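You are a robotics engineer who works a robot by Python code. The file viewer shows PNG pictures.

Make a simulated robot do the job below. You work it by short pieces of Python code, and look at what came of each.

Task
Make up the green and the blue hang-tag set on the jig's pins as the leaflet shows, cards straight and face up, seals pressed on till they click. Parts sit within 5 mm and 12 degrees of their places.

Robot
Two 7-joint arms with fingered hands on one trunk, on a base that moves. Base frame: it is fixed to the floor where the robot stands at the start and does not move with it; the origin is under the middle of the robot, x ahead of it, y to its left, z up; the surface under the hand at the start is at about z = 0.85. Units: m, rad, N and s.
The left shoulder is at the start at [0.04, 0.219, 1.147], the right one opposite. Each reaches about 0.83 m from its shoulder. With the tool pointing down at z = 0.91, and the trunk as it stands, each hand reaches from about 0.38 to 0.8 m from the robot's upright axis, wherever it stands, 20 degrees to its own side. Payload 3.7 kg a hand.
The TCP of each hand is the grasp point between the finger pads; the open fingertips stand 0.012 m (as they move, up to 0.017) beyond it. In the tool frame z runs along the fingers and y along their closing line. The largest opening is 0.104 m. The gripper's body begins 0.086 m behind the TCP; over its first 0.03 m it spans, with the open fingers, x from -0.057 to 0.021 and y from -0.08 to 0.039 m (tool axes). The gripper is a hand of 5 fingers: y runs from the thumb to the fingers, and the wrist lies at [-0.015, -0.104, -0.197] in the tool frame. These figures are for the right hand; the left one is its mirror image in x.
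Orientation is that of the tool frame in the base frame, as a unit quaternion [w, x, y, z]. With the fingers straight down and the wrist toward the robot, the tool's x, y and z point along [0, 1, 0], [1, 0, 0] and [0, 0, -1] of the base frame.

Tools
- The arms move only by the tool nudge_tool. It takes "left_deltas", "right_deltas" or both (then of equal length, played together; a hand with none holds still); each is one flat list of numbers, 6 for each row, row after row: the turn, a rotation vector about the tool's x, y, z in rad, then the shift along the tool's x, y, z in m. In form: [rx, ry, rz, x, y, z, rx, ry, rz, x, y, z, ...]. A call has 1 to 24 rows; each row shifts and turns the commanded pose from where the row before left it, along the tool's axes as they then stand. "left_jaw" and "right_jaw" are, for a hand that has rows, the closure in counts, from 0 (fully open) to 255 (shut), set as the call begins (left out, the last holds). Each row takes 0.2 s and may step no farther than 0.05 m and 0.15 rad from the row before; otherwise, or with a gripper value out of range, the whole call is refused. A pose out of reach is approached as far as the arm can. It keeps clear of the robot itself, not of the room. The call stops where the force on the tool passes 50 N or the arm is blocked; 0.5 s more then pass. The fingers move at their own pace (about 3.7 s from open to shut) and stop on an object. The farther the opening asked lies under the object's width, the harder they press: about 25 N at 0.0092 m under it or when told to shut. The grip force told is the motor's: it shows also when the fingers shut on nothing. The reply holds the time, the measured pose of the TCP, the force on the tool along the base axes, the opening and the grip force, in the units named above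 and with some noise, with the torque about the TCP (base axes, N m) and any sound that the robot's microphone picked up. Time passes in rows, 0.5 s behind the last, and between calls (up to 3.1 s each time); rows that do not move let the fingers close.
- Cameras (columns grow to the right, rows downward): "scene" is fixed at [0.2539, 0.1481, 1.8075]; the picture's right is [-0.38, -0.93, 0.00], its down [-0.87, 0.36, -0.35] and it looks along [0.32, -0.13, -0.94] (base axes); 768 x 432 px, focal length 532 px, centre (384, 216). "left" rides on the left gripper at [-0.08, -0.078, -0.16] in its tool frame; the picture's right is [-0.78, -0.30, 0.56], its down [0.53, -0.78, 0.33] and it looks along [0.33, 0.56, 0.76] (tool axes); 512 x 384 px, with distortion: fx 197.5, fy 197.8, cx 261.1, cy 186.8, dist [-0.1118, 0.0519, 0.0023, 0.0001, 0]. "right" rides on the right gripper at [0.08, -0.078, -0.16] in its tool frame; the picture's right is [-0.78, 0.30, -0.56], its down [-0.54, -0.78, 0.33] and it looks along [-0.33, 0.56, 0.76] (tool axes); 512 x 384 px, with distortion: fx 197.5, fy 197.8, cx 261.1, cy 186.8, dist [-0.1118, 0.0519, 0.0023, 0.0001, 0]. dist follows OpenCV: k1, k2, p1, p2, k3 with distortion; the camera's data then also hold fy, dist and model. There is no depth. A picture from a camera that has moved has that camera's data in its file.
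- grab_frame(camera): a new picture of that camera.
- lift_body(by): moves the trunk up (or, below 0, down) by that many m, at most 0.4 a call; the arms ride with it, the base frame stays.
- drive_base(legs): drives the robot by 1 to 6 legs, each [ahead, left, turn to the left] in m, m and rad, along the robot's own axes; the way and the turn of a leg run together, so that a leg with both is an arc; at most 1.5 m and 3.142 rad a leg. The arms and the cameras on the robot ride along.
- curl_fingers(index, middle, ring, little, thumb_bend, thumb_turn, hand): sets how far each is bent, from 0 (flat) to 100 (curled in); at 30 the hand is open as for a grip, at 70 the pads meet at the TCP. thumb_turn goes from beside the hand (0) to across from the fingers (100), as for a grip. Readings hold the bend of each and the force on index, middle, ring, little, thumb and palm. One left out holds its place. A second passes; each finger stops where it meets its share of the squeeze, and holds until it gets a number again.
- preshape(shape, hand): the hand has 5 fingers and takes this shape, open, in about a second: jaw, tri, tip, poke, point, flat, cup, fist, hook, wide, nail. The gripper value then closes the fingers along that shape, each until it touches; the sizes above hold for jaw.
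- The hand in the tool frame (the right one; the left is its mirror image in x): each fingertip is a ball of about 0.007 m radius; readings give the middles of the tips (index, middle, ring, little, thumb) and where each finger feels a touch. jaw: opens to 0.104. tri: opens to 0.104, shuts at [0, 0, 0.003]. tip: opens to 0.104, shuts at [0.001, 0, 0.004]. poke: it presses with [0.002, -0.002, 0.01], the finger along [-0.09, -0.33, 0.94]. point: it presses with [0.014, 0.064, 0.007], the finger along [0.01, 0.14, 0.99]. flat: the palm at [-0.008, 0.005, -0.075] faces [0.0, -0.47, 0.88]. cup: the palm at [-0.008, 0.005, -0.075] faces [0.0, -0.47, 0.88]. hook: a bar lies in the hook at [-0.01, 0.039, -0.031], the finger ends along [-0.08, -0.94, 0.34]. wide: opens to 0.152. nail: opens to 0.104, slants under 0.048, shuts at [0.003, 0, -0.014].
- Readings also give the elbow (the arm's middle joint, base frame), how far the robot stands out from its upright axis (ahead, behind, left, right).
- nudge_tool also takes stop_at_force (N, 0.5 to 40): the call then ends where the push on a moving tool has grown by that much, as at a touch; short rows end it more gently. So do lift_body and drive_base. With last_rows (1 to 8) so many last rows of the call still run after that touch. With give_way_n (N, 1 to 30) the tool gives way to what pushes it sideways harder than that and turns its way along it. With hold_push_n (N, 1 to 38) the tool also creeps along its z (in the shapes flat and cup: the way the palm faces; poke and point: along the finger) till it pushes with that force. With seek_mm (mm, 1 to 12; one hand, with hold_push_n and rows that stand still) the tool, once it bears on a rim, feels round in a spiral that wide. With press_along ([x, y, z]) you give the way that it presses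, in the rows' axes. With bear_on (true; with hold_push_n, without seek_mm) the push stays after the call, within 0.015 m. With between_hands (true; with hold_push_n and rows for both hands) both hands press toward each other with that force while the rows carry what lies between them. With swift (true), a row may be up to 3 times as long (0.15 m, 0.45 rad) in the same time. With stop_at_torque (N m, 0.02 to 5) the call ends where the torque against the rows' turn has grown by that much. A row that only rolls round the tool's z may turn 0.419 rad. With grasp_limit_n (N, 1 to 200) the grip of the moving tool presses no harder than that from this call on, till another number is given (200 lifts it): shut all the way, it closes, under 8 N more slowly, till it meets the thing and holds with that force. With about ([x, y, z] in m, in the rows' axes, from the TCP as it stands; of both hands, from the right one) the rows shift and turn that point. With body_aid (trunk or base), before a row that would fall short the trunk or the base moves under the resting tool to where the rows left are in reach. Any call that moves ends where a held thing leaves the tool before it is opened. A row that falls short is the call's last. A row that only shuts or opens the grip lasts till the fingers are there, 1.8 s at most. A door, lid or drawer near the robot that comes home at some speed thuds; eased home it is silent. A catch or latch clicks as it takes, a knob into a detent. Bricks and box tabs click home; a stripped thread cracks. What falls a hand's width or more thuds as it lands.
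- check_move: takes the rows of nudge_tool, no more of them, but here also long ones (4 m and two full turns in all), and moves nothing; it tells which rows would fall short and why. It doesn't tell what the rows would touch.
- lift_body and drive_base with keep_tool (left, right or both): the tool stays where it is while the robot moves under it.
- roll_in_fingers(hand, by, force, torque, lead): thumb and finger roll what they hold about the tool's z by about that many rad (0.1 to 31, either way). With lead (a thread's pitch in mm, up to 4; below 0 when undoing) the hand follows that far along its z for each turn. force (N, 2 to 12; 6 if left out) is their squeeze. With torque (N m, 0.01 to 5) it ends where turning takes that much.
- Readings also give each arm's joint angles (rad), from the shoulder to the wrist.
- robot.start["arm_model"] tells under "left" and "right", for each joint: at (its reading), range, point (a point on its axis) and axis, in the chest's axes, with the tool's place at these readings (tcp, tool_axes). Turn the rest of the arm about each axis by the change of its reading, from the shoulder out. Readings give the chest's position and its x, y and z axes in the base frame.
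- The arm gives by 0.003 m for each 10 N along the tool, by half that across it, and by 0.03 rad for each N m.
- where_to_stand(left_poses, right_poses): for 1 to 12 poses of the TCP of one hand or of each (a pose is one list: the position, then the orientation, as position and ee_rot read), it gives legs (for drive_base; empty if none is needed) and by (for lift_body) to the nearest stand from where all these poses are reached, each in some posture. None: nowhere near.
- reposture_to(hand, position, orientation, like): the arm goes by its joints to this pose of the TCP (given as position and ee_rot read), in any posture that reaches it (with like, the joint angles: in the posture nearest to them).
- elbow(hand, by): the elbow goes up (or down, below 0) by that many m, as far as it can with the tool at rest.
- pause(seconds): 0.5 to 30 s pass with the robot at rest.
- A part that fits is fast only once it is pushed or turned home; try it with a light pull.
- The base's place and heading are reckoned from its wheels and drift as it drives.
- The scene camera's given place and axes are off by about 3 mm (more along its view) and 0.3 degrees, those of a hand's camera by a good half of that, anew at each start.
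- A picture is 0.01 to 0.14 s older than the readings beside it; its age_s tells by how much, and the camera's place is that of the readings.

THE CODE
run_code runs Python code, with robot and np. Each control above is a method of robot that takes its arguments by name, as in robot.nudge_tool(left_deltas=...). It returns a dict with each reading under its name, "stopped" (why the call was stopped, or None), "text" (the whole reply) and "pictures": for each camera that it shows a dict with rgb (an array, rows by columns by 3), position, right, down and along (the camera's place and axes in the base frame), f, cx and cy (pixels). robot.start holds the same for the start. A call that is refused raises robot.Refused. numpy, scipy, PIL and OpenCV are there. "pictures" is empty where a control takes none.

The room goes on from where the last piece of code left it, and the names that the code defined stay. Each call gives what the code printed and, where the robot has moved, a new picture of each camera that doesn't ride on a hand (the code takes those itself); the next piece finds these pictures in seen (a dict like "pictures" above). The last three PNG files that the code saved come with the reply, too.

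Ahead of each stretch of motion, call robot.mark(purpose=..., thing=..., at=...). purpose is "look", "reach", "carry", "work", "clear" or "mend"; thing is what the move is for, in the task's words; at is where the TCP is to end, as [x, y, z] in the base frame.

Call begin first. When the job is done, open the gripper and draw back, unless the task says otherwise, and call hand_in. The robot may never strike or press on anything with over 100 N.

Request:
begin()

```text
The code runs in /workdir/runs/start0.
t: 0.0
left_position: [0.5277, 0.247, 1.1116]
left_ee_rot: [-0.001, 0.707, 0.707, -0.001]
left_ft_force: [-0.2, -0.3, 0.5]
left_moment: [0.04, 0.0, -0.02]
left_width: 0.1035
left_gripper_force: 0.0
left_shape: jaw
left_bend: [30.0, 30.0, 30.0, 30.0, 30.0, 97.0]
left_finger forces: [0.0, 0.0, 0.0, 0.1, 0.0, 0.0]
left_fingertips: [[-0.0064, 0.0579, 0.0031], [0.011, 0.059, 0.0039], [0.0279, 0.0605, -0.0001], [0.0423, 0.0567, -0.0193], [0.0, -0.059, 0.002]]
left_joint angles: [1.372, 0.761, -0.721, 1.778, 1.028, -1.841, 0.684]
left_elbow: [0.2753, 0.4291, 1.1145]
right_position: [0.4596, -0.1774, 1.0937]
right_ee_rot: [0.0, 0.707, 0.707, -0.001]
right_ft_force: [-0.2, 0.5, 0.1]
right_moment: [0.02, 0.0, -0.02]
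right_width: 0.1038
right_gripper_force: 0.0
right_shape: jaw
right_bend: [30.0, 30.0, 30.0, 30.0, 30.0, 97.0]
right_finger forces: [0.1, 0.0, 0.1, 0.0, 0.0, 0.0]
right_fingertips: [[0.0055, 0.0577, 0.003], [-0.0108, 0.0592, 0.004], [-0.028, 0.0587, -0.0006], [-0.0437, 0.0575, -0.0189], [0.0, -0.0588, 0.0014]]
right_joint angles: [1.468, 0.771, -0.908, 2.077, -1.991, 1.88, -2.08]
right_elbow: [0.2765, -0.4277, 1.1356]
trunk travel left (down, up): [-0.384, 0.087]
robot x, y, heading: [-0.002, 0.0011, 0.003]
stands out: [0.604, 0.353, 0.508, 0.504]
chest position: [0.0031, 0.0006, 1.1465]
chest axes: [[1.0, 0.0, -0.0023], [0.0, 1.0, -0.0002], [0.0023, 0.0002, 1.0]]
at 0 s; pictures: scene
```

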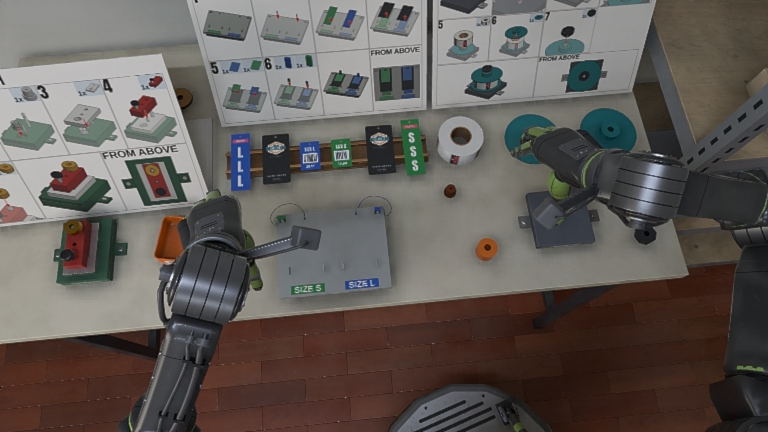

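```python
from PIL import Image
import cv2
print(robot.start.keys())
p=robot.start['pictures']['scene']
print({k:v for k,v in p.items() if k!='rgb'})
def crop(img,box,s,name):
    im=Image.fromarray(img).crop(box)
    im=im.resize((int(im.width*s),int(im.height*s)),Image.BICUBIC); im.save(name)
crop(p['rgb'],(190,0,440,130),5,'a.png')
crop(p['rgb'],(210,110,450,310),5,'b.png')
l=robot.grab_frame(camera='left'); r=robot.grab_frame(camera='right')
print(l['text'])
Image.fromarray(np.hstack([l['pictures']['left']['rgb'],r['pictures']['right']['rgb']])).resize((2048,768),Image.BICUBIC).save('c.png')
print(robot.start['arm_model'])
```

```text
dict_keys(['stopped', 'text', 't', 'left_position', 'left_ee_rot', 'left_ft_force', 'left_moment', 'left_width', 'left_gripper_force', 'left_shape', 'left_bend', 'left_finger forces', 'left_fingertips', 'left_joint angles', 'left_elbow', 'right_position', 'right_ee_rot', 'right_ft_force', 'right_moment', 'right_width', 'right_gripper_force', 'right_shape', 'right_bend', 'right_finger forces', 'right_fingertips', 'right_joint angles', 'right_elbow', 'trunk travel left (down, up)', 'robot x, y, heading', 'stands out', 'chest position', 'chest axes', 'pictures', 'arm_model'])
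{'position': array([0.2539, 0.1481, 1.8075]), 'right': array([-0.3798, -0.9251,  0.    ]), 'down': array([-0.8665,  0.3558, -0.3501]), 'along': array([ 0.3238, -0.133 , -0.9367]), 'f': 532.2, 'cx': 384.0, 'cy': 216.0, 'age_s': 0.112}
taken
{'left': {'at': [1.37235, 0.76131, -0.72012, 1.77884, 1.02852, -1.84062, 0.68487], 'range': [[-1.15192, 2.96706], [-0.40143, 2.56563], [-2.56563, 2.56563], [0.03491, 2.51327], [-2.86234, 2.86234], [-2.00713, 2.00713], [-3.00197, 3.00197]], 'point': [[0.0374, 0.1504, 0.0007], [0.0374, 0.2189, 0.0007], [0.105, 0.2846, -0.0127], [0.2745, 0.4282, -0.0311], [0.3314, 0.3826, 0.031], [0.4177, 0.2612, 0.1632], [0.451, 0.2612, 0.1194]], 'axis': [[0.0, -1.0, -0.0002], [0.195, -0.0002, 0.9808], [-0.7101, -0.6898, 0.141], [0.38, -0.5441, -0.7481], [-0.4334, 0.6098, -0.6636], [-0.5038, -0.7745, -0.3826], [-0.6046, -0.0002, 0.7965]], 'slides': [False, False, False, False, False, False, False], 'tcp': [0.5229, 0.2462, -0.0337], 'tool_axes': [[0.0, 1.0, 0.0002], [1.0, 0.0, 0.0035], [0.0035, 0.0002, -1.0]]}, 'right': {'at': [1.46852, 0.77196, -0.9067, 2.07659, -1.99194, 1.87955, -2.08061], 'range': [[-1.15192, 2.96706], [-0.40143, 2.56563], [-2.56563, 2.56563], [0.03491, 2.51327], [-2.86234, 2.86234], [-2.00713, 2.00713], [-3.00197, 3.00197]], 'point': [[0.0374, -0.1508, 0.0006], [0.0374, -0.2194, 0.0006], [0.1052, -0.2857, -0.0062], [0.2757, -0.4293, -0.0109], [0.3115, -0.3582, 0.0423], [0.3487, -0.1926, 0.1465], [0.3819, -0.1926, 0.1026]], 'axis': [[0.0, -1.0, -0.0002], [-0.0998, 0.0002, -0.995], [0.713, -0.6975, -0.0717], [-0.3492, -0.4418, 0.8264], [0.1866, 0.8315, 0.5233], [-0.6953, 0.4881, -0.5276], [0.6046, 0.0002, -0.7965]], 'slides': [False, False, False, False, False, False, False], 'tcp': [0.4538, -0.1776, -0.0504], 'tool_axes': [[-0.0001, 1.0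, 0.0002], [1.0, 0.0001, 0.0035], [0.0035, 0.0002, -1.0]]}}
at 0 s; pictures: a.png, b.png
```

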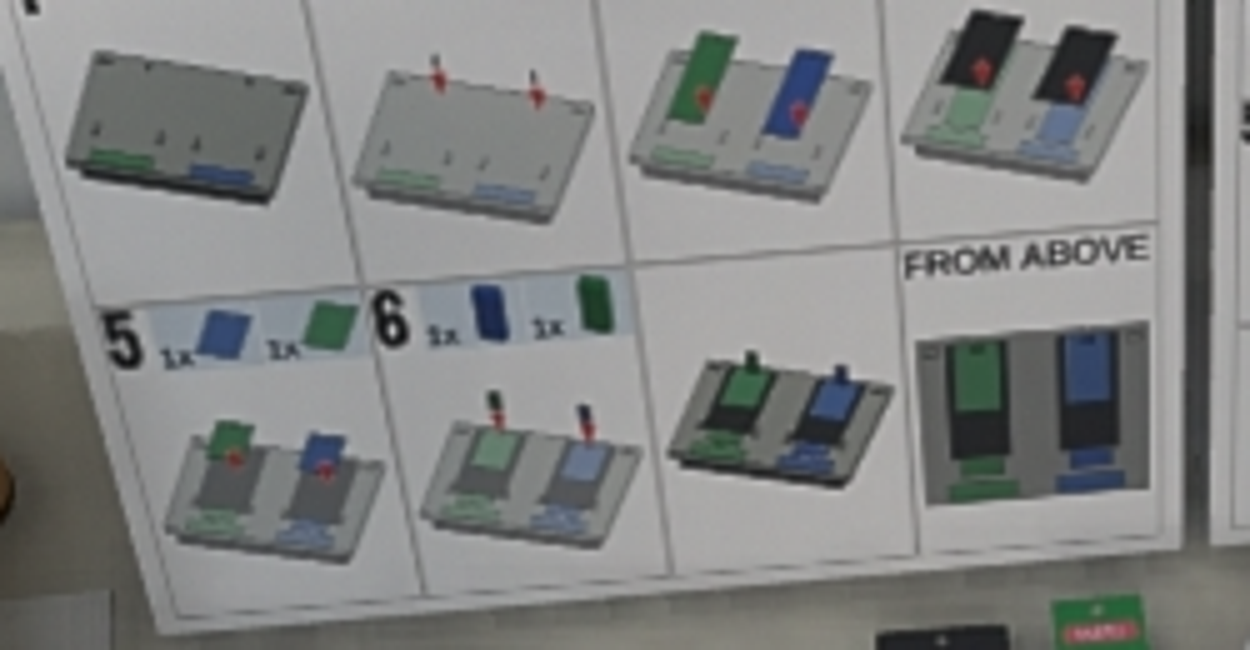

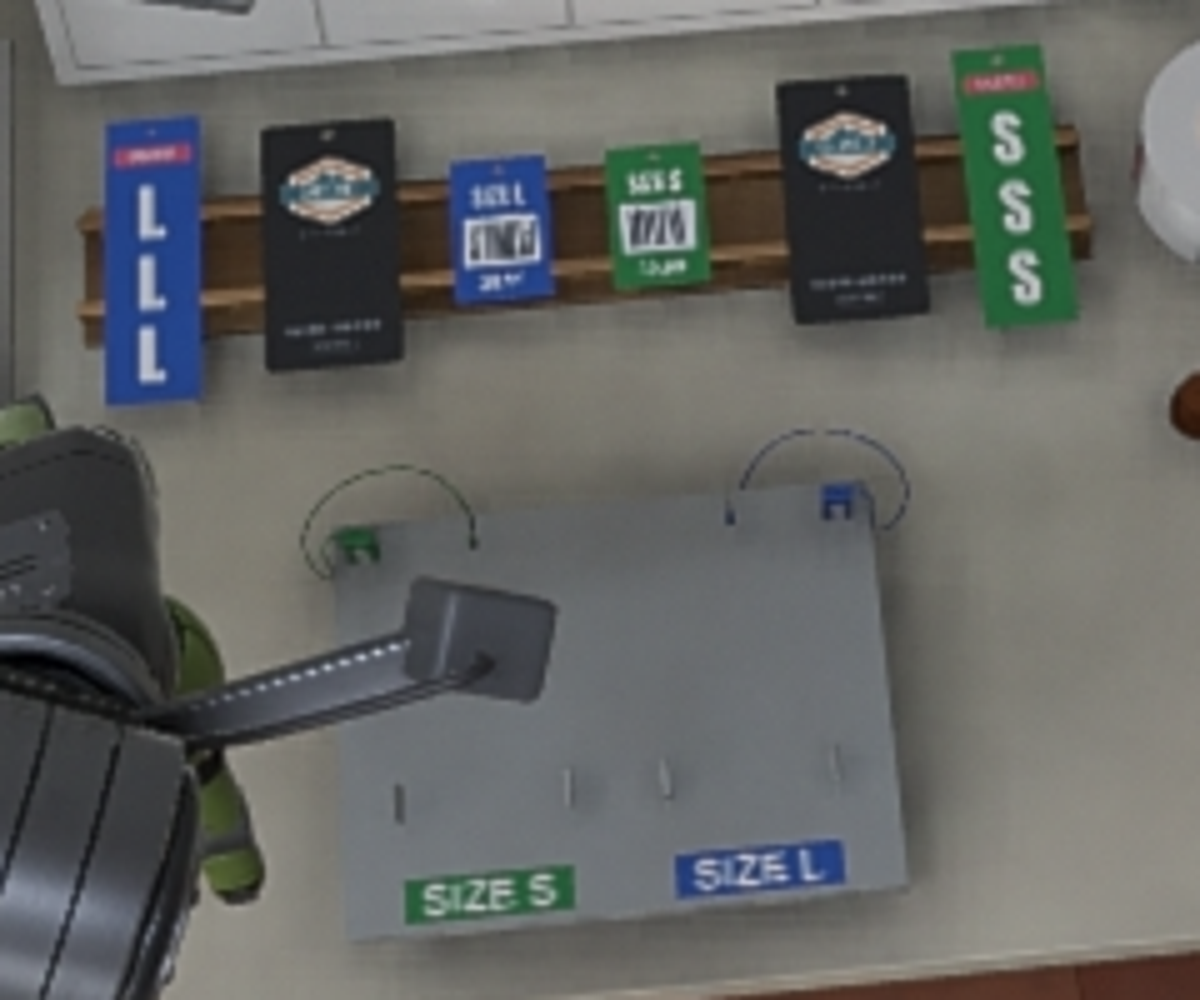

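```python
crop(l['pictures']['left']['rgb'],(0,0,512,384),2.5,'a.png')
crop(r['pictures']['right']['rgb'],(0,0,512,384),2.5,'b.png')
print({k:v for k,v in l['pictures']['left'].items() if k!='rgb'})
print({k:v for k,v in r['pictures']['right'].items() if k!='rgb'})
```

```text
{'position': array([0.4527, 0.167 , 1.2694]), 'right': array([-0.2959, -0.7767, -0.556 ]), 'down': array([-0.7764,  0.5347, -0.3336]), 'along': array([ 0.5565,  0.333 , -0.7612]), 'f': 197.5, 'cx': 261.1, 'cy': 186.8, 'fy': 197.8, 'dist': array([-1.118e-01,  5.190e-02,  2.300e-03,  1.000e-04,  0.000e+00]), 'model': 'radial', 'age_s': 0.03}
{'position': array([ 0.3803, -0.0949,  1.2548]), 'right': array([ 0.2956, -0.7767,  0.5562]), 'down': array([-0.7768, -0.5343, -0.3333]), 'along': array([ 0.5561, -0.3336, -0.7613]), 'f': 197.5, 'cx': 261.1, 'cy': 186.8, 'fy': 197.8, 'dist': array([-1.118e-01,  5.190e-02,  2.300e-03,  1.000e-04,  0.000e+00]), 'model': 'radial', 'age_s': 0.041}
at 0 s; pictures: a.png, b.png
```

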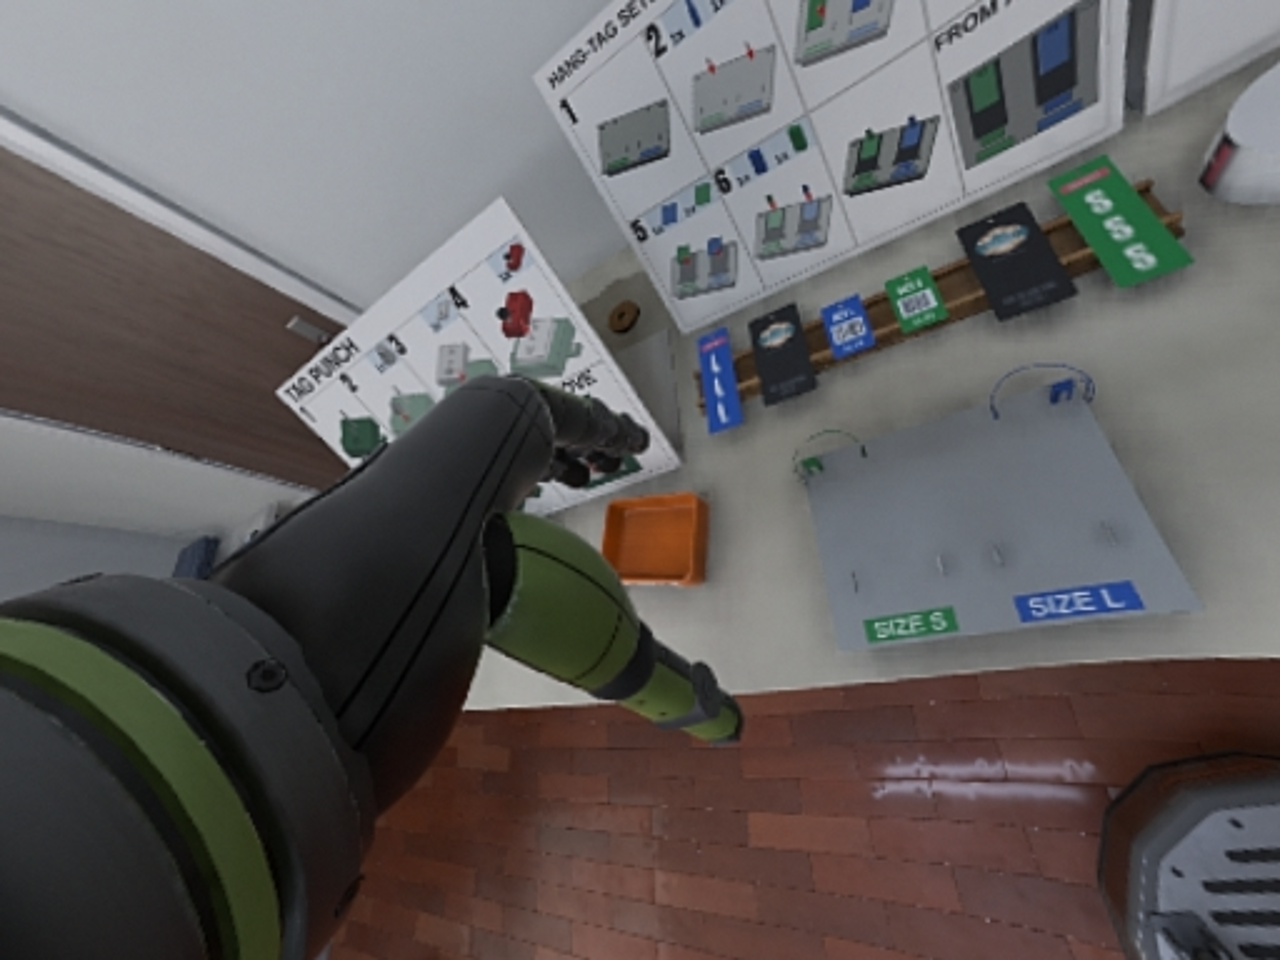

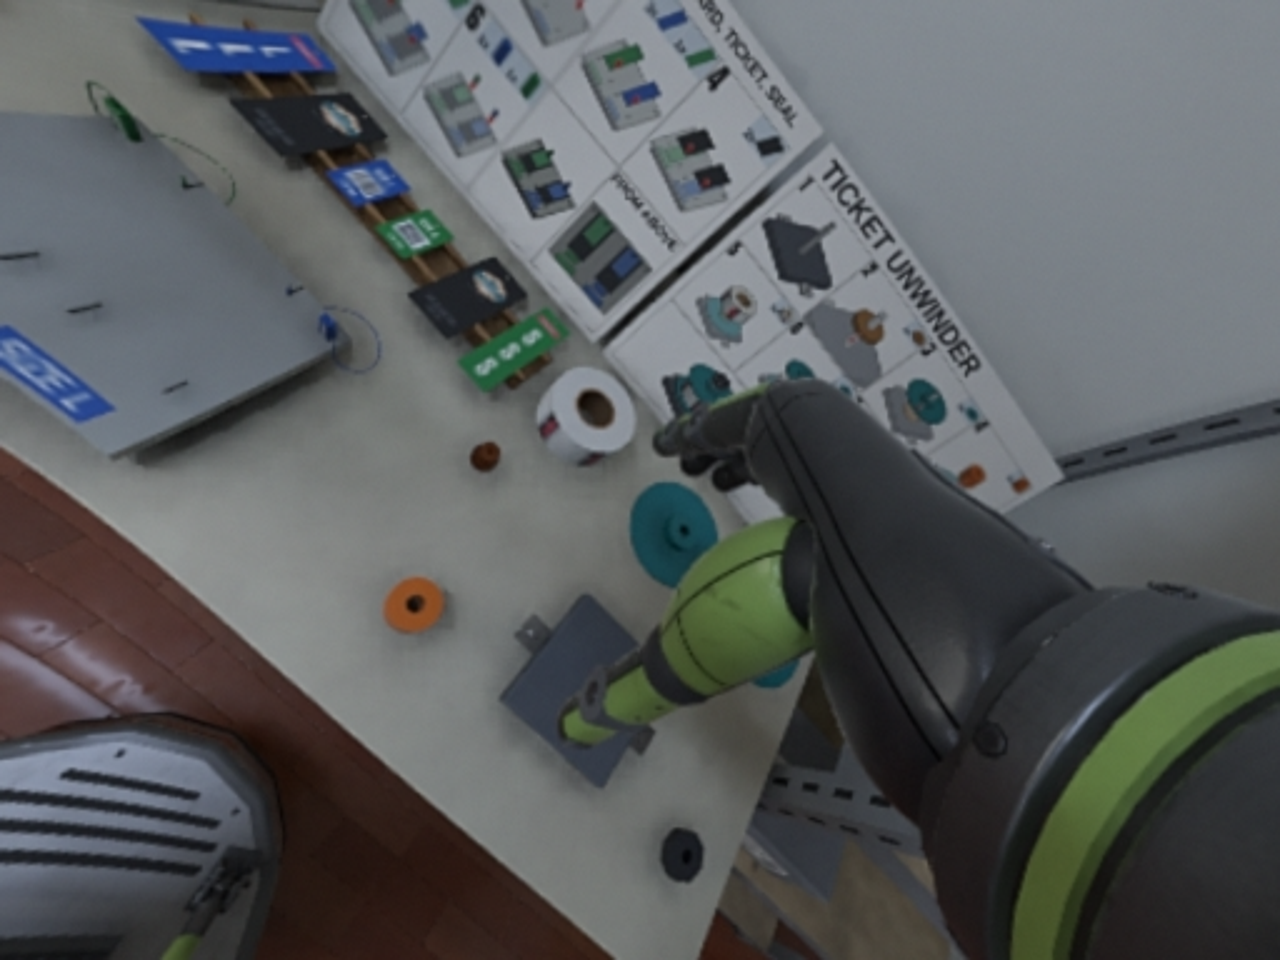

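```python
from scipy.spatial.transform import Rotation as Rot
def grab(cam,n=8):
    ims=[];ps=[]
    for i in range(n):
        g=robot.grab_frame(camera=cam); q=g['pictures'][cam]; ims.append(q['rgb'].astype(np.float32)); ps.append(q)
    o=dict(ps[-1]); o['f32']=np.mean(ims,0); o['rgb']=np.clip(o['f32']+.5,0,255).astype(np.uint8)
    for k in ['position','right','down','along']:
        o[k]=np.mean([q[k] for q in ps],0)
    o['std']=np.std(ims,0).mean(); o['pstd']=np.std([q['position'] for q in ps],0)
    o['g']={k:v for k,v in g.items() if k!='pictures'}
    return o
S0=grab('scene',16); L0=grab('left',16); R0=grab('right',16)
for o in (S0,L0,R0): print(o['std'],o['pstd'],o['g'])
def K(c): return np.array([[c['f'],0,c['cx']],[0,c.get('fy',c['f']),c['cy']],[0,0,1.]])
def RC(c):
    M=np.array([c['right'],c['down'],c['along']]); u,s,vt=np.linalg.svd(M); return u@vt
def proj(c,P):
    P=np.atleast_2d(np.asarray(P,float)); Q=(P-c['position'])@RC(c).T
    x=Q[:,0]/Q[:,2]; y=Q[:,1]/Q[:,2]
    if 'dist' in c:
        k1,k2,p1,p2,k3=c['dist']; r2=x*x+y*y; f=1+k1*r2+k2*r2*r2+k3*r2**3
        x,y=x*f+2*p1*x*y+p2*(r2+2*x*x), y*f+p1*(r2+2*y*y)+2*p2*x*y
    return np.stack([c['f']*x+c['cx'],c.get('fy',c['f'])*y+c['cy']],1)
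def ray(c,uv):
    uv=np.atleast_2d(np.asarray(uv,float))
    if 'dist' in c:
        n=cv2.undistortPointsIter(uv[:,None,:],K(c),np.array(c['dist']),None,None,(3,100,1e-10))[:,0]
    else: n=(uv-[c['cx'],c['cy']])/c['f']
    d=np.c_[n,np.ones(len(n))]@RC(c); return d/np.linalg.norm(d,axis=1,keepdims=True)
def onz(c,uv,z):
    d=ray(c,uv); return c['position']+d*((z-c['position'][2])/d[:,2])[:,None]
def tri(obs):
    A=np.zeros((3,3));b=np.zeros(3)
    for c,uv in obs:
        d=ray(c,uv)[0]; M=np.eye(3)-np.outer(d,d); A+=M; b+=M@c['position']
    P=np.linalg.solve(A,b); return P,[np.round(proj(c,P)[0]-uv,2) for c,uv in obs]
from PIL import ImageDraw
def zoom(c,box,s,name,step=10,marks=None,gamma=1.0):
    img=c['rgb'] if gamma==1 else (255*(c['f32']/255)**gamma).astype(np.uint8)
    im=Image.fromarray(img).crop(box); im=im.resize((int(im.width*s),int(im.height*s)),Image.BICUBIC)
    d=ImageDraw.Draw(im)
    for u in range(-(-box[0]//step)*step,box[2],step):
        x=(u-box[0]+.5)*s; d.line([x,0,x,8],fill='yellow'); d.text((x+2,8),str(u),fill='yellow')
    for v in range(-(-box[1]//step)*step,box[3],step):
        y=(v-box[1]+.5)*s; d.line([0,y,8,y],fill='yellow'); d.text((10,y-5),str(v),fill='yellow')
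    if marks is not None:
        for u,v in marks:
            x=(u-box[0]+.5)*s;y=(v-box[1]+.5)*s; d.line([x-4,y,x+4,y],fill='red'); d.line([x,y-4,x,y+4],fill='red')
    if name: im.save(name)
    return im
zoom(S0,(225,110,335,200),10,'a.png'); zoom(S0,(325,110,435,200),10,'b.png'); zoom(S0,(262,190,402,305),8,'c.png')
```

```text
0.72850895 [1.11022302e-16 5.55111512e-17 6.66133815e-16] {'stopped': None, 'text': 'taken', 'taken': ''}
4.175877 [5.55111512e-17 5.55111512e-17 4.44089210e-16] {'stopped': None, 'text': 'taken', 'taken': ''}
5.9648447 [0.00000000e+00 0.00000000e+00 2.22044605e-16] {'stopped': None, 'text': 'taken', 'taken': ''}
at 0 s; pictures: a.png, b.png, c.png
```

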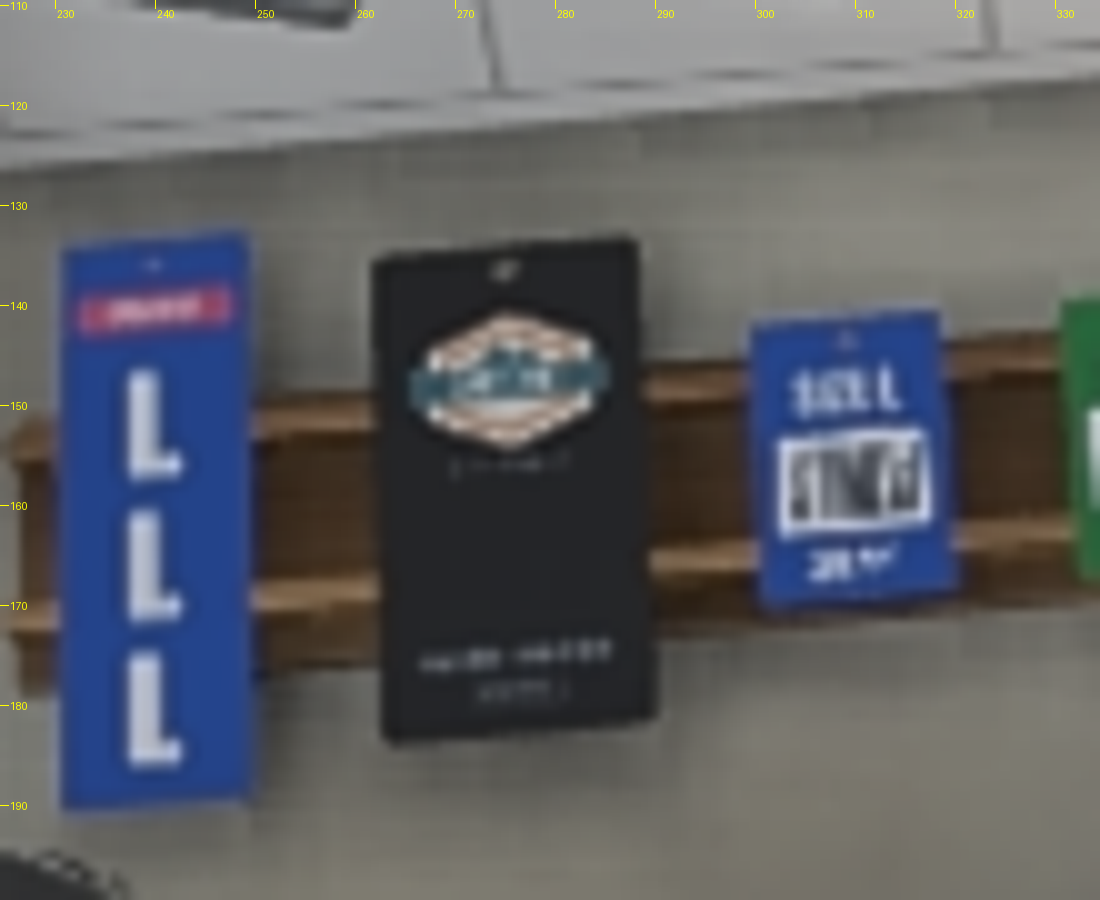

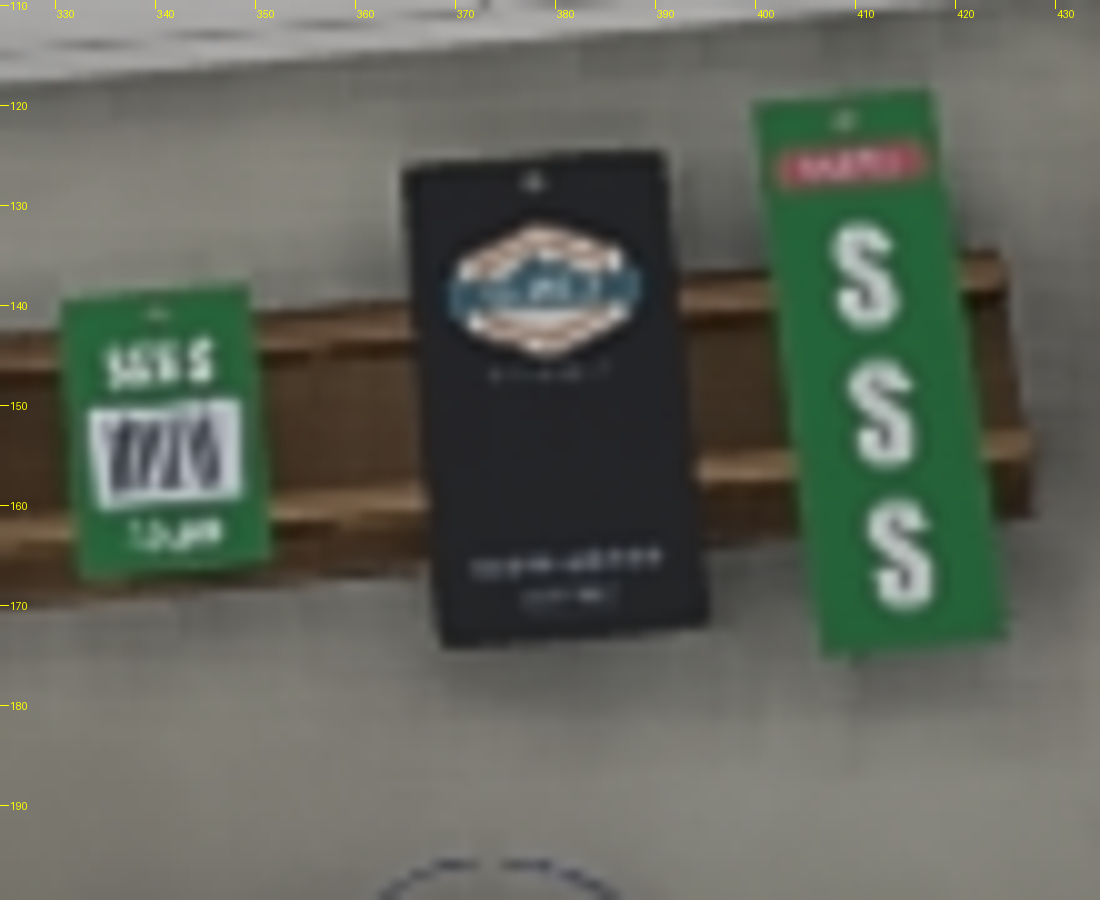

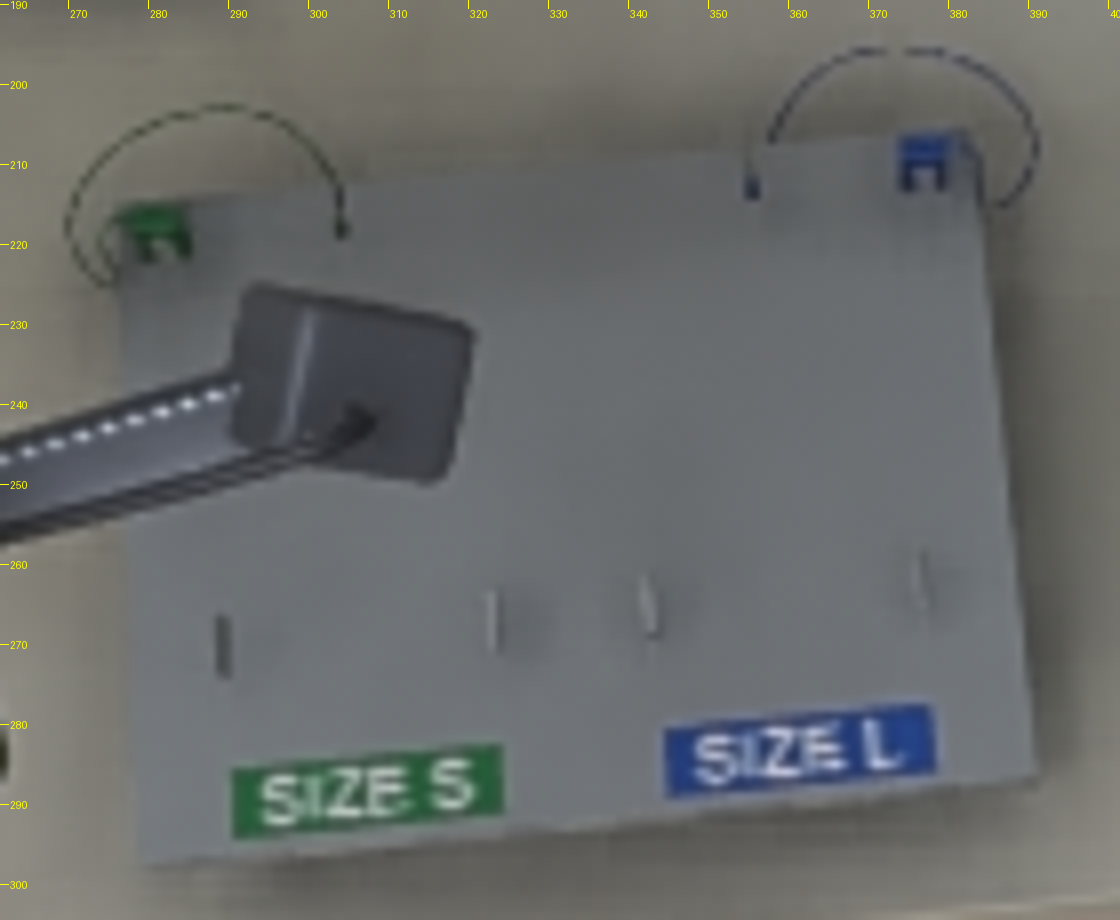

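```python
zoom(L0,(270,50,490,185),5.5,'a.png'); zoom(L0,(305,135,490,270),6.5,'b.png'); zoom(R0,(0,0,240,195),5,'c.png')
```

```text
at 0 s; pictures: a.png, b.png, c.png
```

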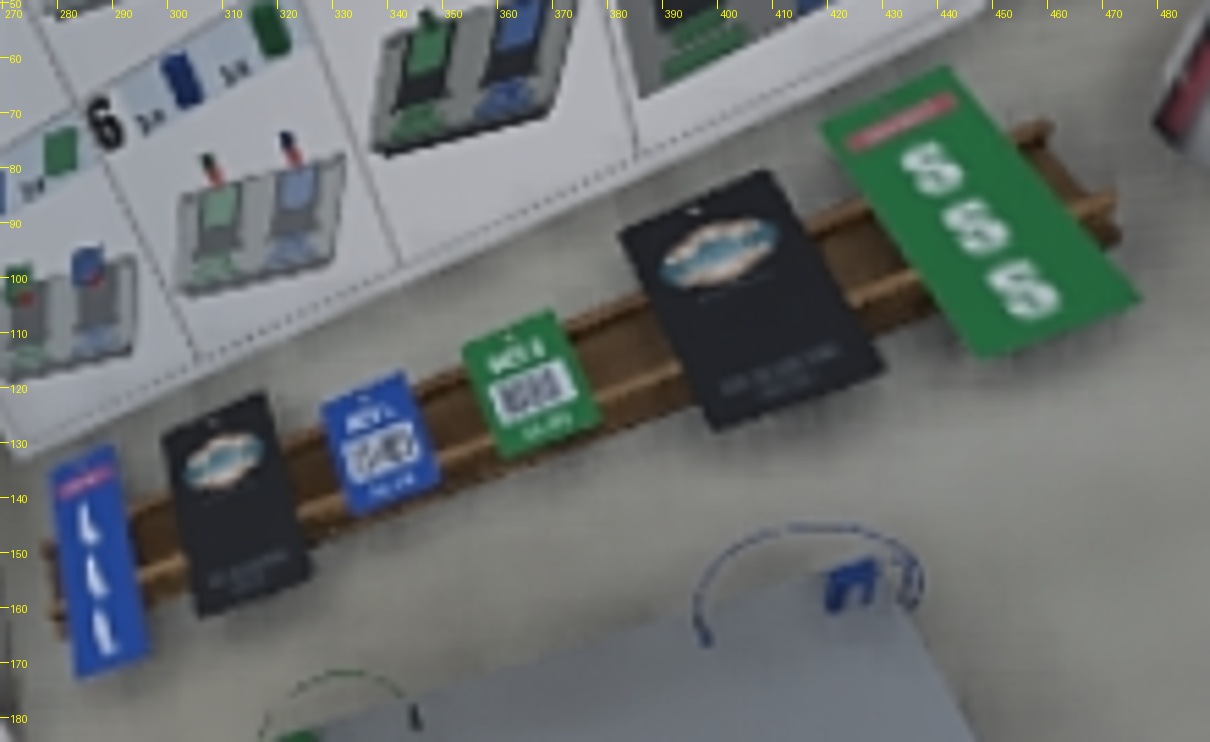

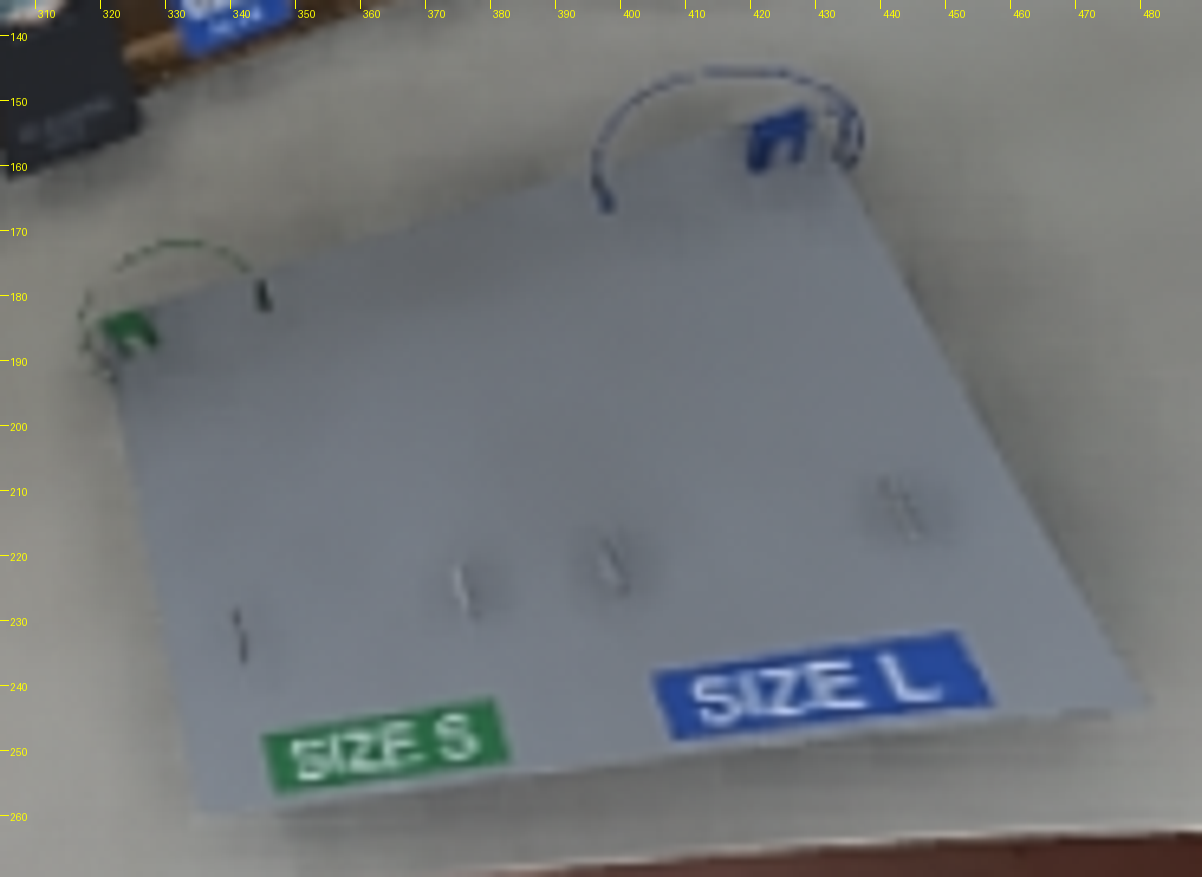

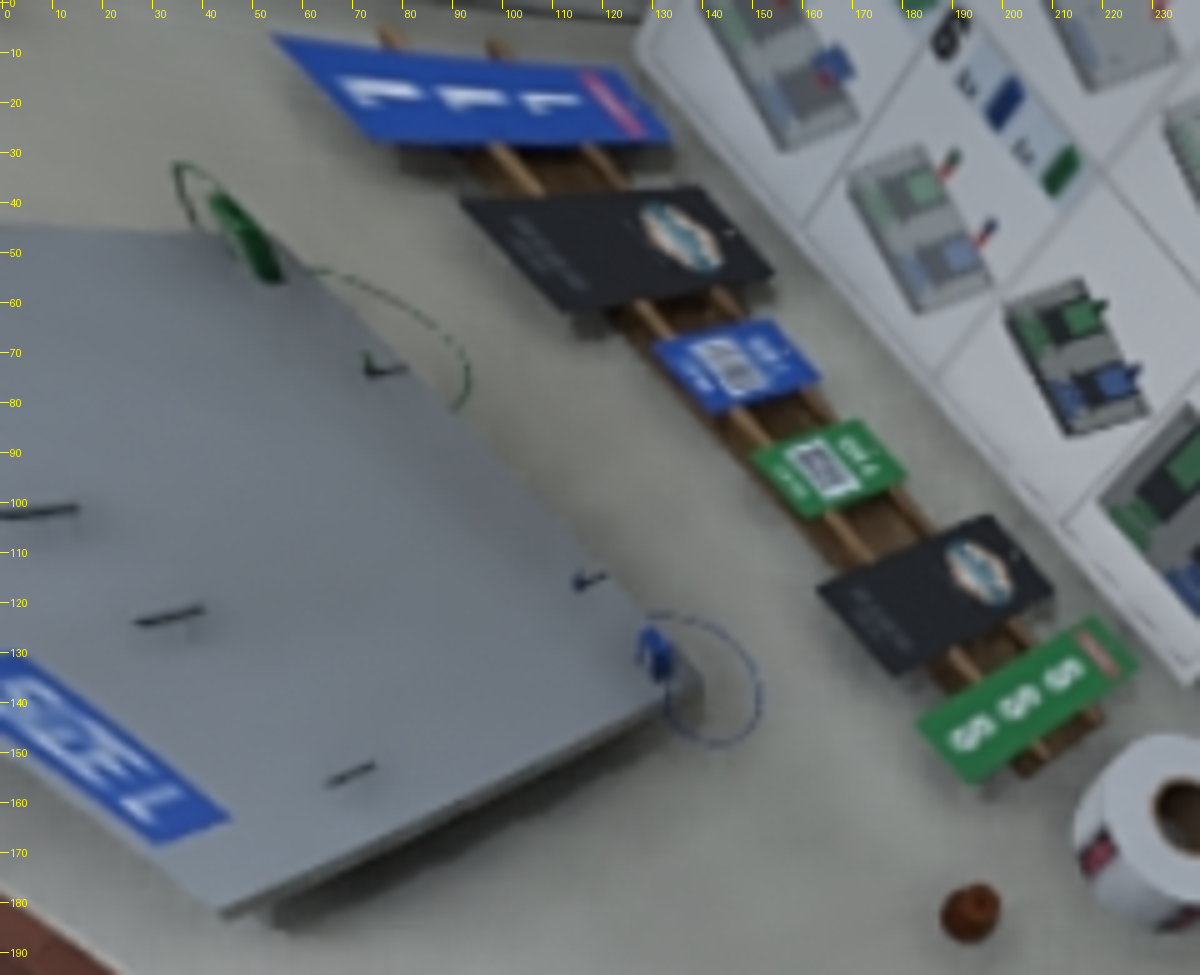

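```python
def zp(box,s,pts): return np.array(pts,float)/s+np.array(box[:2])-.5
cs={'bs':zp((225,110),10,[(60,247),(250,231),(255,798),(61,812)]),'k1':zp((225,110),10,[(371,258),(639,236),(659,719),(382,746)]),'bt':zp((225,110),10,[(749,324),(941,309),(961,590),(760,609)]),
'gt':zp((325,110),10,[(59,299),(250,284),(274,561),(77,581)]),'k2':zp((325,110),10,[(402,165),(666,149),(711,627),(440,650)]),'gs':zp((325,110),10,[(752,101),(934,88),(1010,639),(820,659)]),
'lS':zp((262,190),8,[(232,769),(502,744),(504,813),(233,839)]),'lL':zp((262,190),8,[(664,729),(932,704),(937,772),(667,799)])}
cl={'bs':zp((270,50),5.5,[(48,466),(114,444),(151,657),(75,681)]),'k1':zp((270,50),5.5,[(160,434),(265,391),(315,577),(198,619)]),'bt':zp((270,50),5.5,[(320,403),(404,370),(442,484),(351,517)]),
'gt':zp((270,50),5.5,[(460,344),(551,308),(604,425),(503,460)]),'k2':zp((270,50),5.5,[(618,232),(767,168),(888,372),(714,433)]),'gs':zp((270,50),5.5,[(819,124),(944,64),(1143,298),(982,361)]),
'lS':zp((305,135),6.5,[(262,735),(495,698),(512,763),(274,796)]),'lL':zp((305,135),6.5,[(651,674),(958,631),(996,706),(673,741)])}
cr={'bs':zp((0,0),5,[(618,67),(675,145),(371,141),(269,32)]),'k1':zp((0,0),5,[(700,185),(775,273),(566,313),(458,200)]),'bt':zp((0,0),5,[(772,319),(823,378),(712,414),(652,346)]),
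'gt':zp((0,0),5,[(859,419),(909,474),(806,519),(750,458)]),'k2':zp((0,0),5,[(989,513),(1056,591),(898,677),(815,589)]),'gs':zp((0,0),5,[(1096,615),(1140,666),(971,785),(916,724)])}
np.set_printoptions(precision=4,suppress=True,linewidth=160)
C3={}
for k in cs:
    Ps=[]
    for i in range(4):
        obs=[(S0,cs[k][i]),(L0,cl[k][i])]+([(R0,cr[k][i])] if k in cr else [])
        P,e=tri(obs); Ps.append(P); print(k,i,P,e)
    Ps=np.array(Ps); C3[k]=Ps
    d=(Ps[0]+Ps[1]-Ps[2]-Ps[3])/2; w=(Ps[1]+Ps[2]-Ps[0]-Ps[3])/2
    print('  c',Ps.mean(0),'len',np.linalg.norm(d),'w',np.linalg.norm(w),'ang',np.degrees(np.arctan2(d[1],d[0])))
print('gpin base',tri([(S0,zp((262,190),8,(342,233))),(L0,zp((305,135),6.5,(265,306))),(R0,zp((0,0),5,(370,372)))]))
print('bpin base',tri([(S0,zp((262,190),8,(752,194))),(L0,zp((305,135),6.5,(607,207))),(R0,zp((0,0),5,(581,585)))]))
print('gseal',tri([(S0,zp((262,190),8,(158,220))),(L0,zp((305,135),6.5,(127,324))),(R0,zp((0,0),5,(240,225)))]))
print('bseal',tri([(S0,zp((262,190),8,(924,150))),(L0,zp((305,135),6.5,(779,127))),(R0,zp((0,0),5,(655,645)))]))
print('jig nr',tri([(S0,zp((262,190),8,(1040,776))),(L0,zp((305,135),6.5,(1153,705))),(R0,zp((0,0),5,(220,908)))]))
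print('jig nl',tri([(S0,zp((262,190),8,(141,868))),(L0,zp((305,135),6.5,(199,815)))]))
```

```text
bs 0 [0.8512 0.2323 0.877 ] [array([-0.44,  0.04]), array([0.74, 0.74]), array([ 0.69, -0.93])]
bs 1 [0.8413 0.1985 0.8724] [array([-1.01,  1.18]), array([0.85, 0.36]), array([ 1.41, -0.78])]
bs 2 [0.7225 0.2333 0.8746] [array([-0.76,  0.89]), array([0.79, 0.24]), array([ 1.29, -0.67])]
bs 3 [0.7337 0.2682 0.8759] [array([-0.85,  0.61]), array([0.93, 0.26]), array([ 0.95, -0.84])]
  c [0.7872 0.2331 0.875 ] len 0.12327892582274072 w 0.03604987510172842 ang -16.64015249501828
k1 0 [0.8259 0.1775 0.8748] [array([-0.93,  0.66]), array([0.86, 0.36]), array([ 0.97, -0.66])]
k1 1 [0.809  0.1277 0.8754] [array([-1.2 ,  1.24]), array([0.8 , 0.05]), array([ 1.27, -0.45])]
k1 2 [0.7099 0.1572 0.8742] [array([-1.1 ,  0.62]), array([1.05, 0.18]), array([ 0.95, -0.5 ])]
k1 3 [0.7243 0.2074 0.8752] [array([-0.82,  0.46]), array([0.91, 0.41]), array([ 0.97, -0.67])]
  c [0.7673 0.1675 0.8749] len 0.10466008656506519 w 0.05238684695412679 ang -16.476005863542724
bt 0 [0.7842 0.113  0.8736] [array([-0.96,  0.64]), array([0.92, 0.53]), array([ 1.14, -0.65])]
bt 1 [0.7719 0.0778 0.8746] [array([-1.31,  1.02]), array([0.99, 0.25]), array([ 1.32, -0.49])]
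bt 2 [0.7145 0.0952 0.8718] [array([-1.57,  0.94]), array([1.33, 0.12]), array([ 1.28, -0.47])]
bt 3 [0.7258 0.1316 0.8719] [array([-1.1 ,  0.56]), array([1.07, 0.34]), array([ 1.02, -0.55])]
  c [0.7491 0.1044 0.873 ] len 0.060684221258057267 w 0.037675837882593884 ang -17.252176027527252
gt 0 [0.7669 0.0546 0.8723] [array([-1.08,  0.7 ]), array([0.99, 0.65]), array([ 1.31, -0.64])]
gt 1 [0.7548 0.0198 0.8738] [array([-1.64,  0.94]), array([1.21, 0.17]), array([ 1.33, -0.32])]
gt 2 [0.697  0.0369 0.8709] [array([-1.53,  1.25]), array([ 1.12, -0.03]), array([ 1.45, -0.33])]
gt 3 [0.7089 0.0726 0.8695] [array([-1.1 ,  0.76]), array([1.06, 0.54]), array([ 1.36, -0.62])]
  c [0.7319 0.046  0.8716] len 0.06055692568079166 w 0.037249932231023464 ang -16.862940068778045
k2 0 [ 0.7696 -0.0189  0.8707] [array([-1.38,  1.03]), array([0.91, 0.37]), array([ 1.44, -0.37])]
k2 1 [ 0.7531 -0.0683  0.8709] [array([-1.81,  1.05]), array([1.18, 0.25]), array([ 1.56, -0.18])]
k2 2 [ 0.6529 -0.0367  0.8704] [array([-1.61,  0.75]), array([ 1.39, -0.04]), array([ 1.2 , -0.04])]
k2 3 [0.6678 0.0135 0.8708] [array([-1.41,  0.84]), array([1.29, 0.36]), array([ 1.44, -0.42])]
  c [ 0.7109 -0.0276  0.8707] len 0.10593331979405164 w 0.052249500702905176 ang -17.587541295308668
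gs 0 [ 0.758  -0.0905  0.8687] [array([-1.24,  0.76]), array([0.81, 0.46]), array([ 1.27, -0.24])]
gs 1 [ 0.7466 -0.1241  0.8698] [array([-1.89,  0.83]), array([1.34, 0.38]), array([ 1.56, -0.1 ])]
gs 2 [ 0.6292 -0.0894  0.8693] [array([-1.72,  0.72]), array([2.07, 0.63]), array([ 1.75, -0.33])]
gs 3 [ 0.639  -0.0546  0.869 ] [array([-1.23,  0.69]), array([1.21, 0.31]), array([ 1.26, -0.25])]
  c [ 0.6932 -0.0896  0.8692] len 0.1233913400931472 w 0.035813195647760684 ang -16.618277780391285
lS 0 [0.5145 0.2212 0.8884] [array([-1.26, -0.24]), array([1.32, 0.14])]
lS 1 [0.5013 0.1645 0.8672] [array([-0.85,  0.46]), array([ 0.85, -0.56])]
lS 2 [0.4844 0.1696 0.8753] [array([-1.  ,  0.46]), array([ 1.05, -0.56])]
lS 3 [0.4989 0.2258 0.8907] [array([-1.23, -0.19]), array([1.31, 0.11])]
  c [0.4998 0.1953 0.8804] len 0.017681126497355322 w 0.06093042759752738 ang -16.594260290115205
lL 0 [0.491  0.129  0.8643] [array([-0.54,  0.56]), array([ 0.52, -0.65])]
lL 1 [0.4726 0.0704 0.8676] [array([-0.21,  0.41]), array([ 0.18, -0.51])]
lL 2 [0.4566 0.076  0.8718] [array([-0.38,  0.62]), array([ 0.4 , -0.79])]
lL 3 [0.4747 0.1344 0.869 ] [array([-0.67,  0.58]), array([ 0.7 , -0.69])]
  c [0.4737 0.1025 0.8682] len 0.01766798658503188 w 0.06137708910367378 ang -18.711148654144175
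gpin base (array([0.6218, 0.1579, 0.8898]), [array([-1.27,  0.64]), array([1.46, 0.48]), array([ 1.58, -0.66])])
bpin base (array([0.5957, 0.0674, 0.8871]), [array([-1.37,  0.82]), array([1.46, 0.19]), array([ 1.43, -0.4 ])])
gseal (array([0.6337, 0.195 , 0.9044]), [array([-1.01,  1.06]), array([1.29, 0.6 ]), array([ 2.4 , -0.91])])
bseal (array([0.5843, 0.0293, 0.9025]), [array([-1.54,  1.3 ]), array([1.95, 0.66]), array([ 2.37, -0.87])])
jig nr (array([0.4447, 0.0586, 0.8878]), [array([-1.66,  0.51]), array([3.82, 1.43]), array([ 3. , -0.6])])
jig nl (array([0.5026, 0.2472, 0.8856]), [array([-1.53, -0.54]), array([1.6 , 0.44])])
at 0 s; pictures: none, as the robot has not moved
```

```python
TH=np.radians(-17.0)
def AB(P):
    P=np.atleast_2d(P); return np.c_[P[:,0]*np.cos(TH)+P[:,1]*np.sin(TH), -P[:,0]*np.sin(TH)+P[:,1]*np.cos(TH), P[:,2]]
def XY(a,b,z): return np.array([a*np.cos(TH)-b*np.sin(TH),a*np.sin(TH)+b*np.cos(TH),z])
print('table edge',AB(onz(S0,[(0,343),(300,314),(688,276),(640,90)],0.85)))
print('feet',AB(onz(S0,[(537,326),(610,292),(152,357),(60,340)],0.0)))
print('base front',AB(onz(S0,[(470,385),(392,425),(548,425)],0.3)))
print('leaflet foot',AB(onz(S0,[(222,126),(426,109)],0.85)))
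zoom(S0,(370,260,768,432),3,'a.png',step=20,gamma=0.6)
zoom(R0,(0,260,160,384),6,'b.png',step=20,gamma=0.6)
zoom(L0,(400,270,512,384),6,'c.png',step=20,gamma=0.6)
def Rtool(yaw,pitch=0):
    R0_=np.array([[0,1,0],[1,0,0],[0,0,-1.]]).T
    return Rot.from_euler('z',yaw).as_matrix()@R0_@Rot.from_euler('y',pitch).as_matrix()
def quat(R):
    q=Rot.from_matrix(R).as_quat(); return [q[3],q[0],q[1],q[2]]
poses=[list(C3[k].mean(0)+[0,0,.008])+quat(Rtool(TH+np.pi/2)) for k in ['bs','k1','bt','gt','k2','gs']]+[list(XY(.5,b,.9))+quat(Rtool(TH+np.pi/2)) for b in (.3325,.238)]
print(robot.where_to_stand(left_poses=[[float(x) for x in p] for p in poses])['text'])
print(robot.where_to_stand(right_poses=[[float(x) for x in p] for p in poses])['text'])
```

```text
table edge [[ 0.3806  0.879   0.85  ]
 [ 0.3826  0.3504  0.85  ]
 [ 0.3863 -0.3643  0.85  ]
 [ 0.788  -0.3807  0.85  ]]
feet [[ 0.4308 -0.3229  0.    ]
 [ 0.5219 -0.5955  0.    ]
 [ 0.4487  0.9613  0.    ]
 [ 0.5327  1.2701  0.    ]]
base front [[ 0.2533 -0.0227  0.3   ]
 [ 0.1727  0.1971  0.3   ]
 [ 0.1345 -0.2124  0.3   ]]
leaflet foot [[0.7828 0.4951 0.85  ]
 [0.7839 0.0738 0.85  ]]
legs: [[0.225, -0.15, 0.0]]
by: 0.0
legs: [[0.3, 0.075, 0.0]]
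by: 0.0
at 0 s; pictures: scene, a.png, b.png, c.png
```

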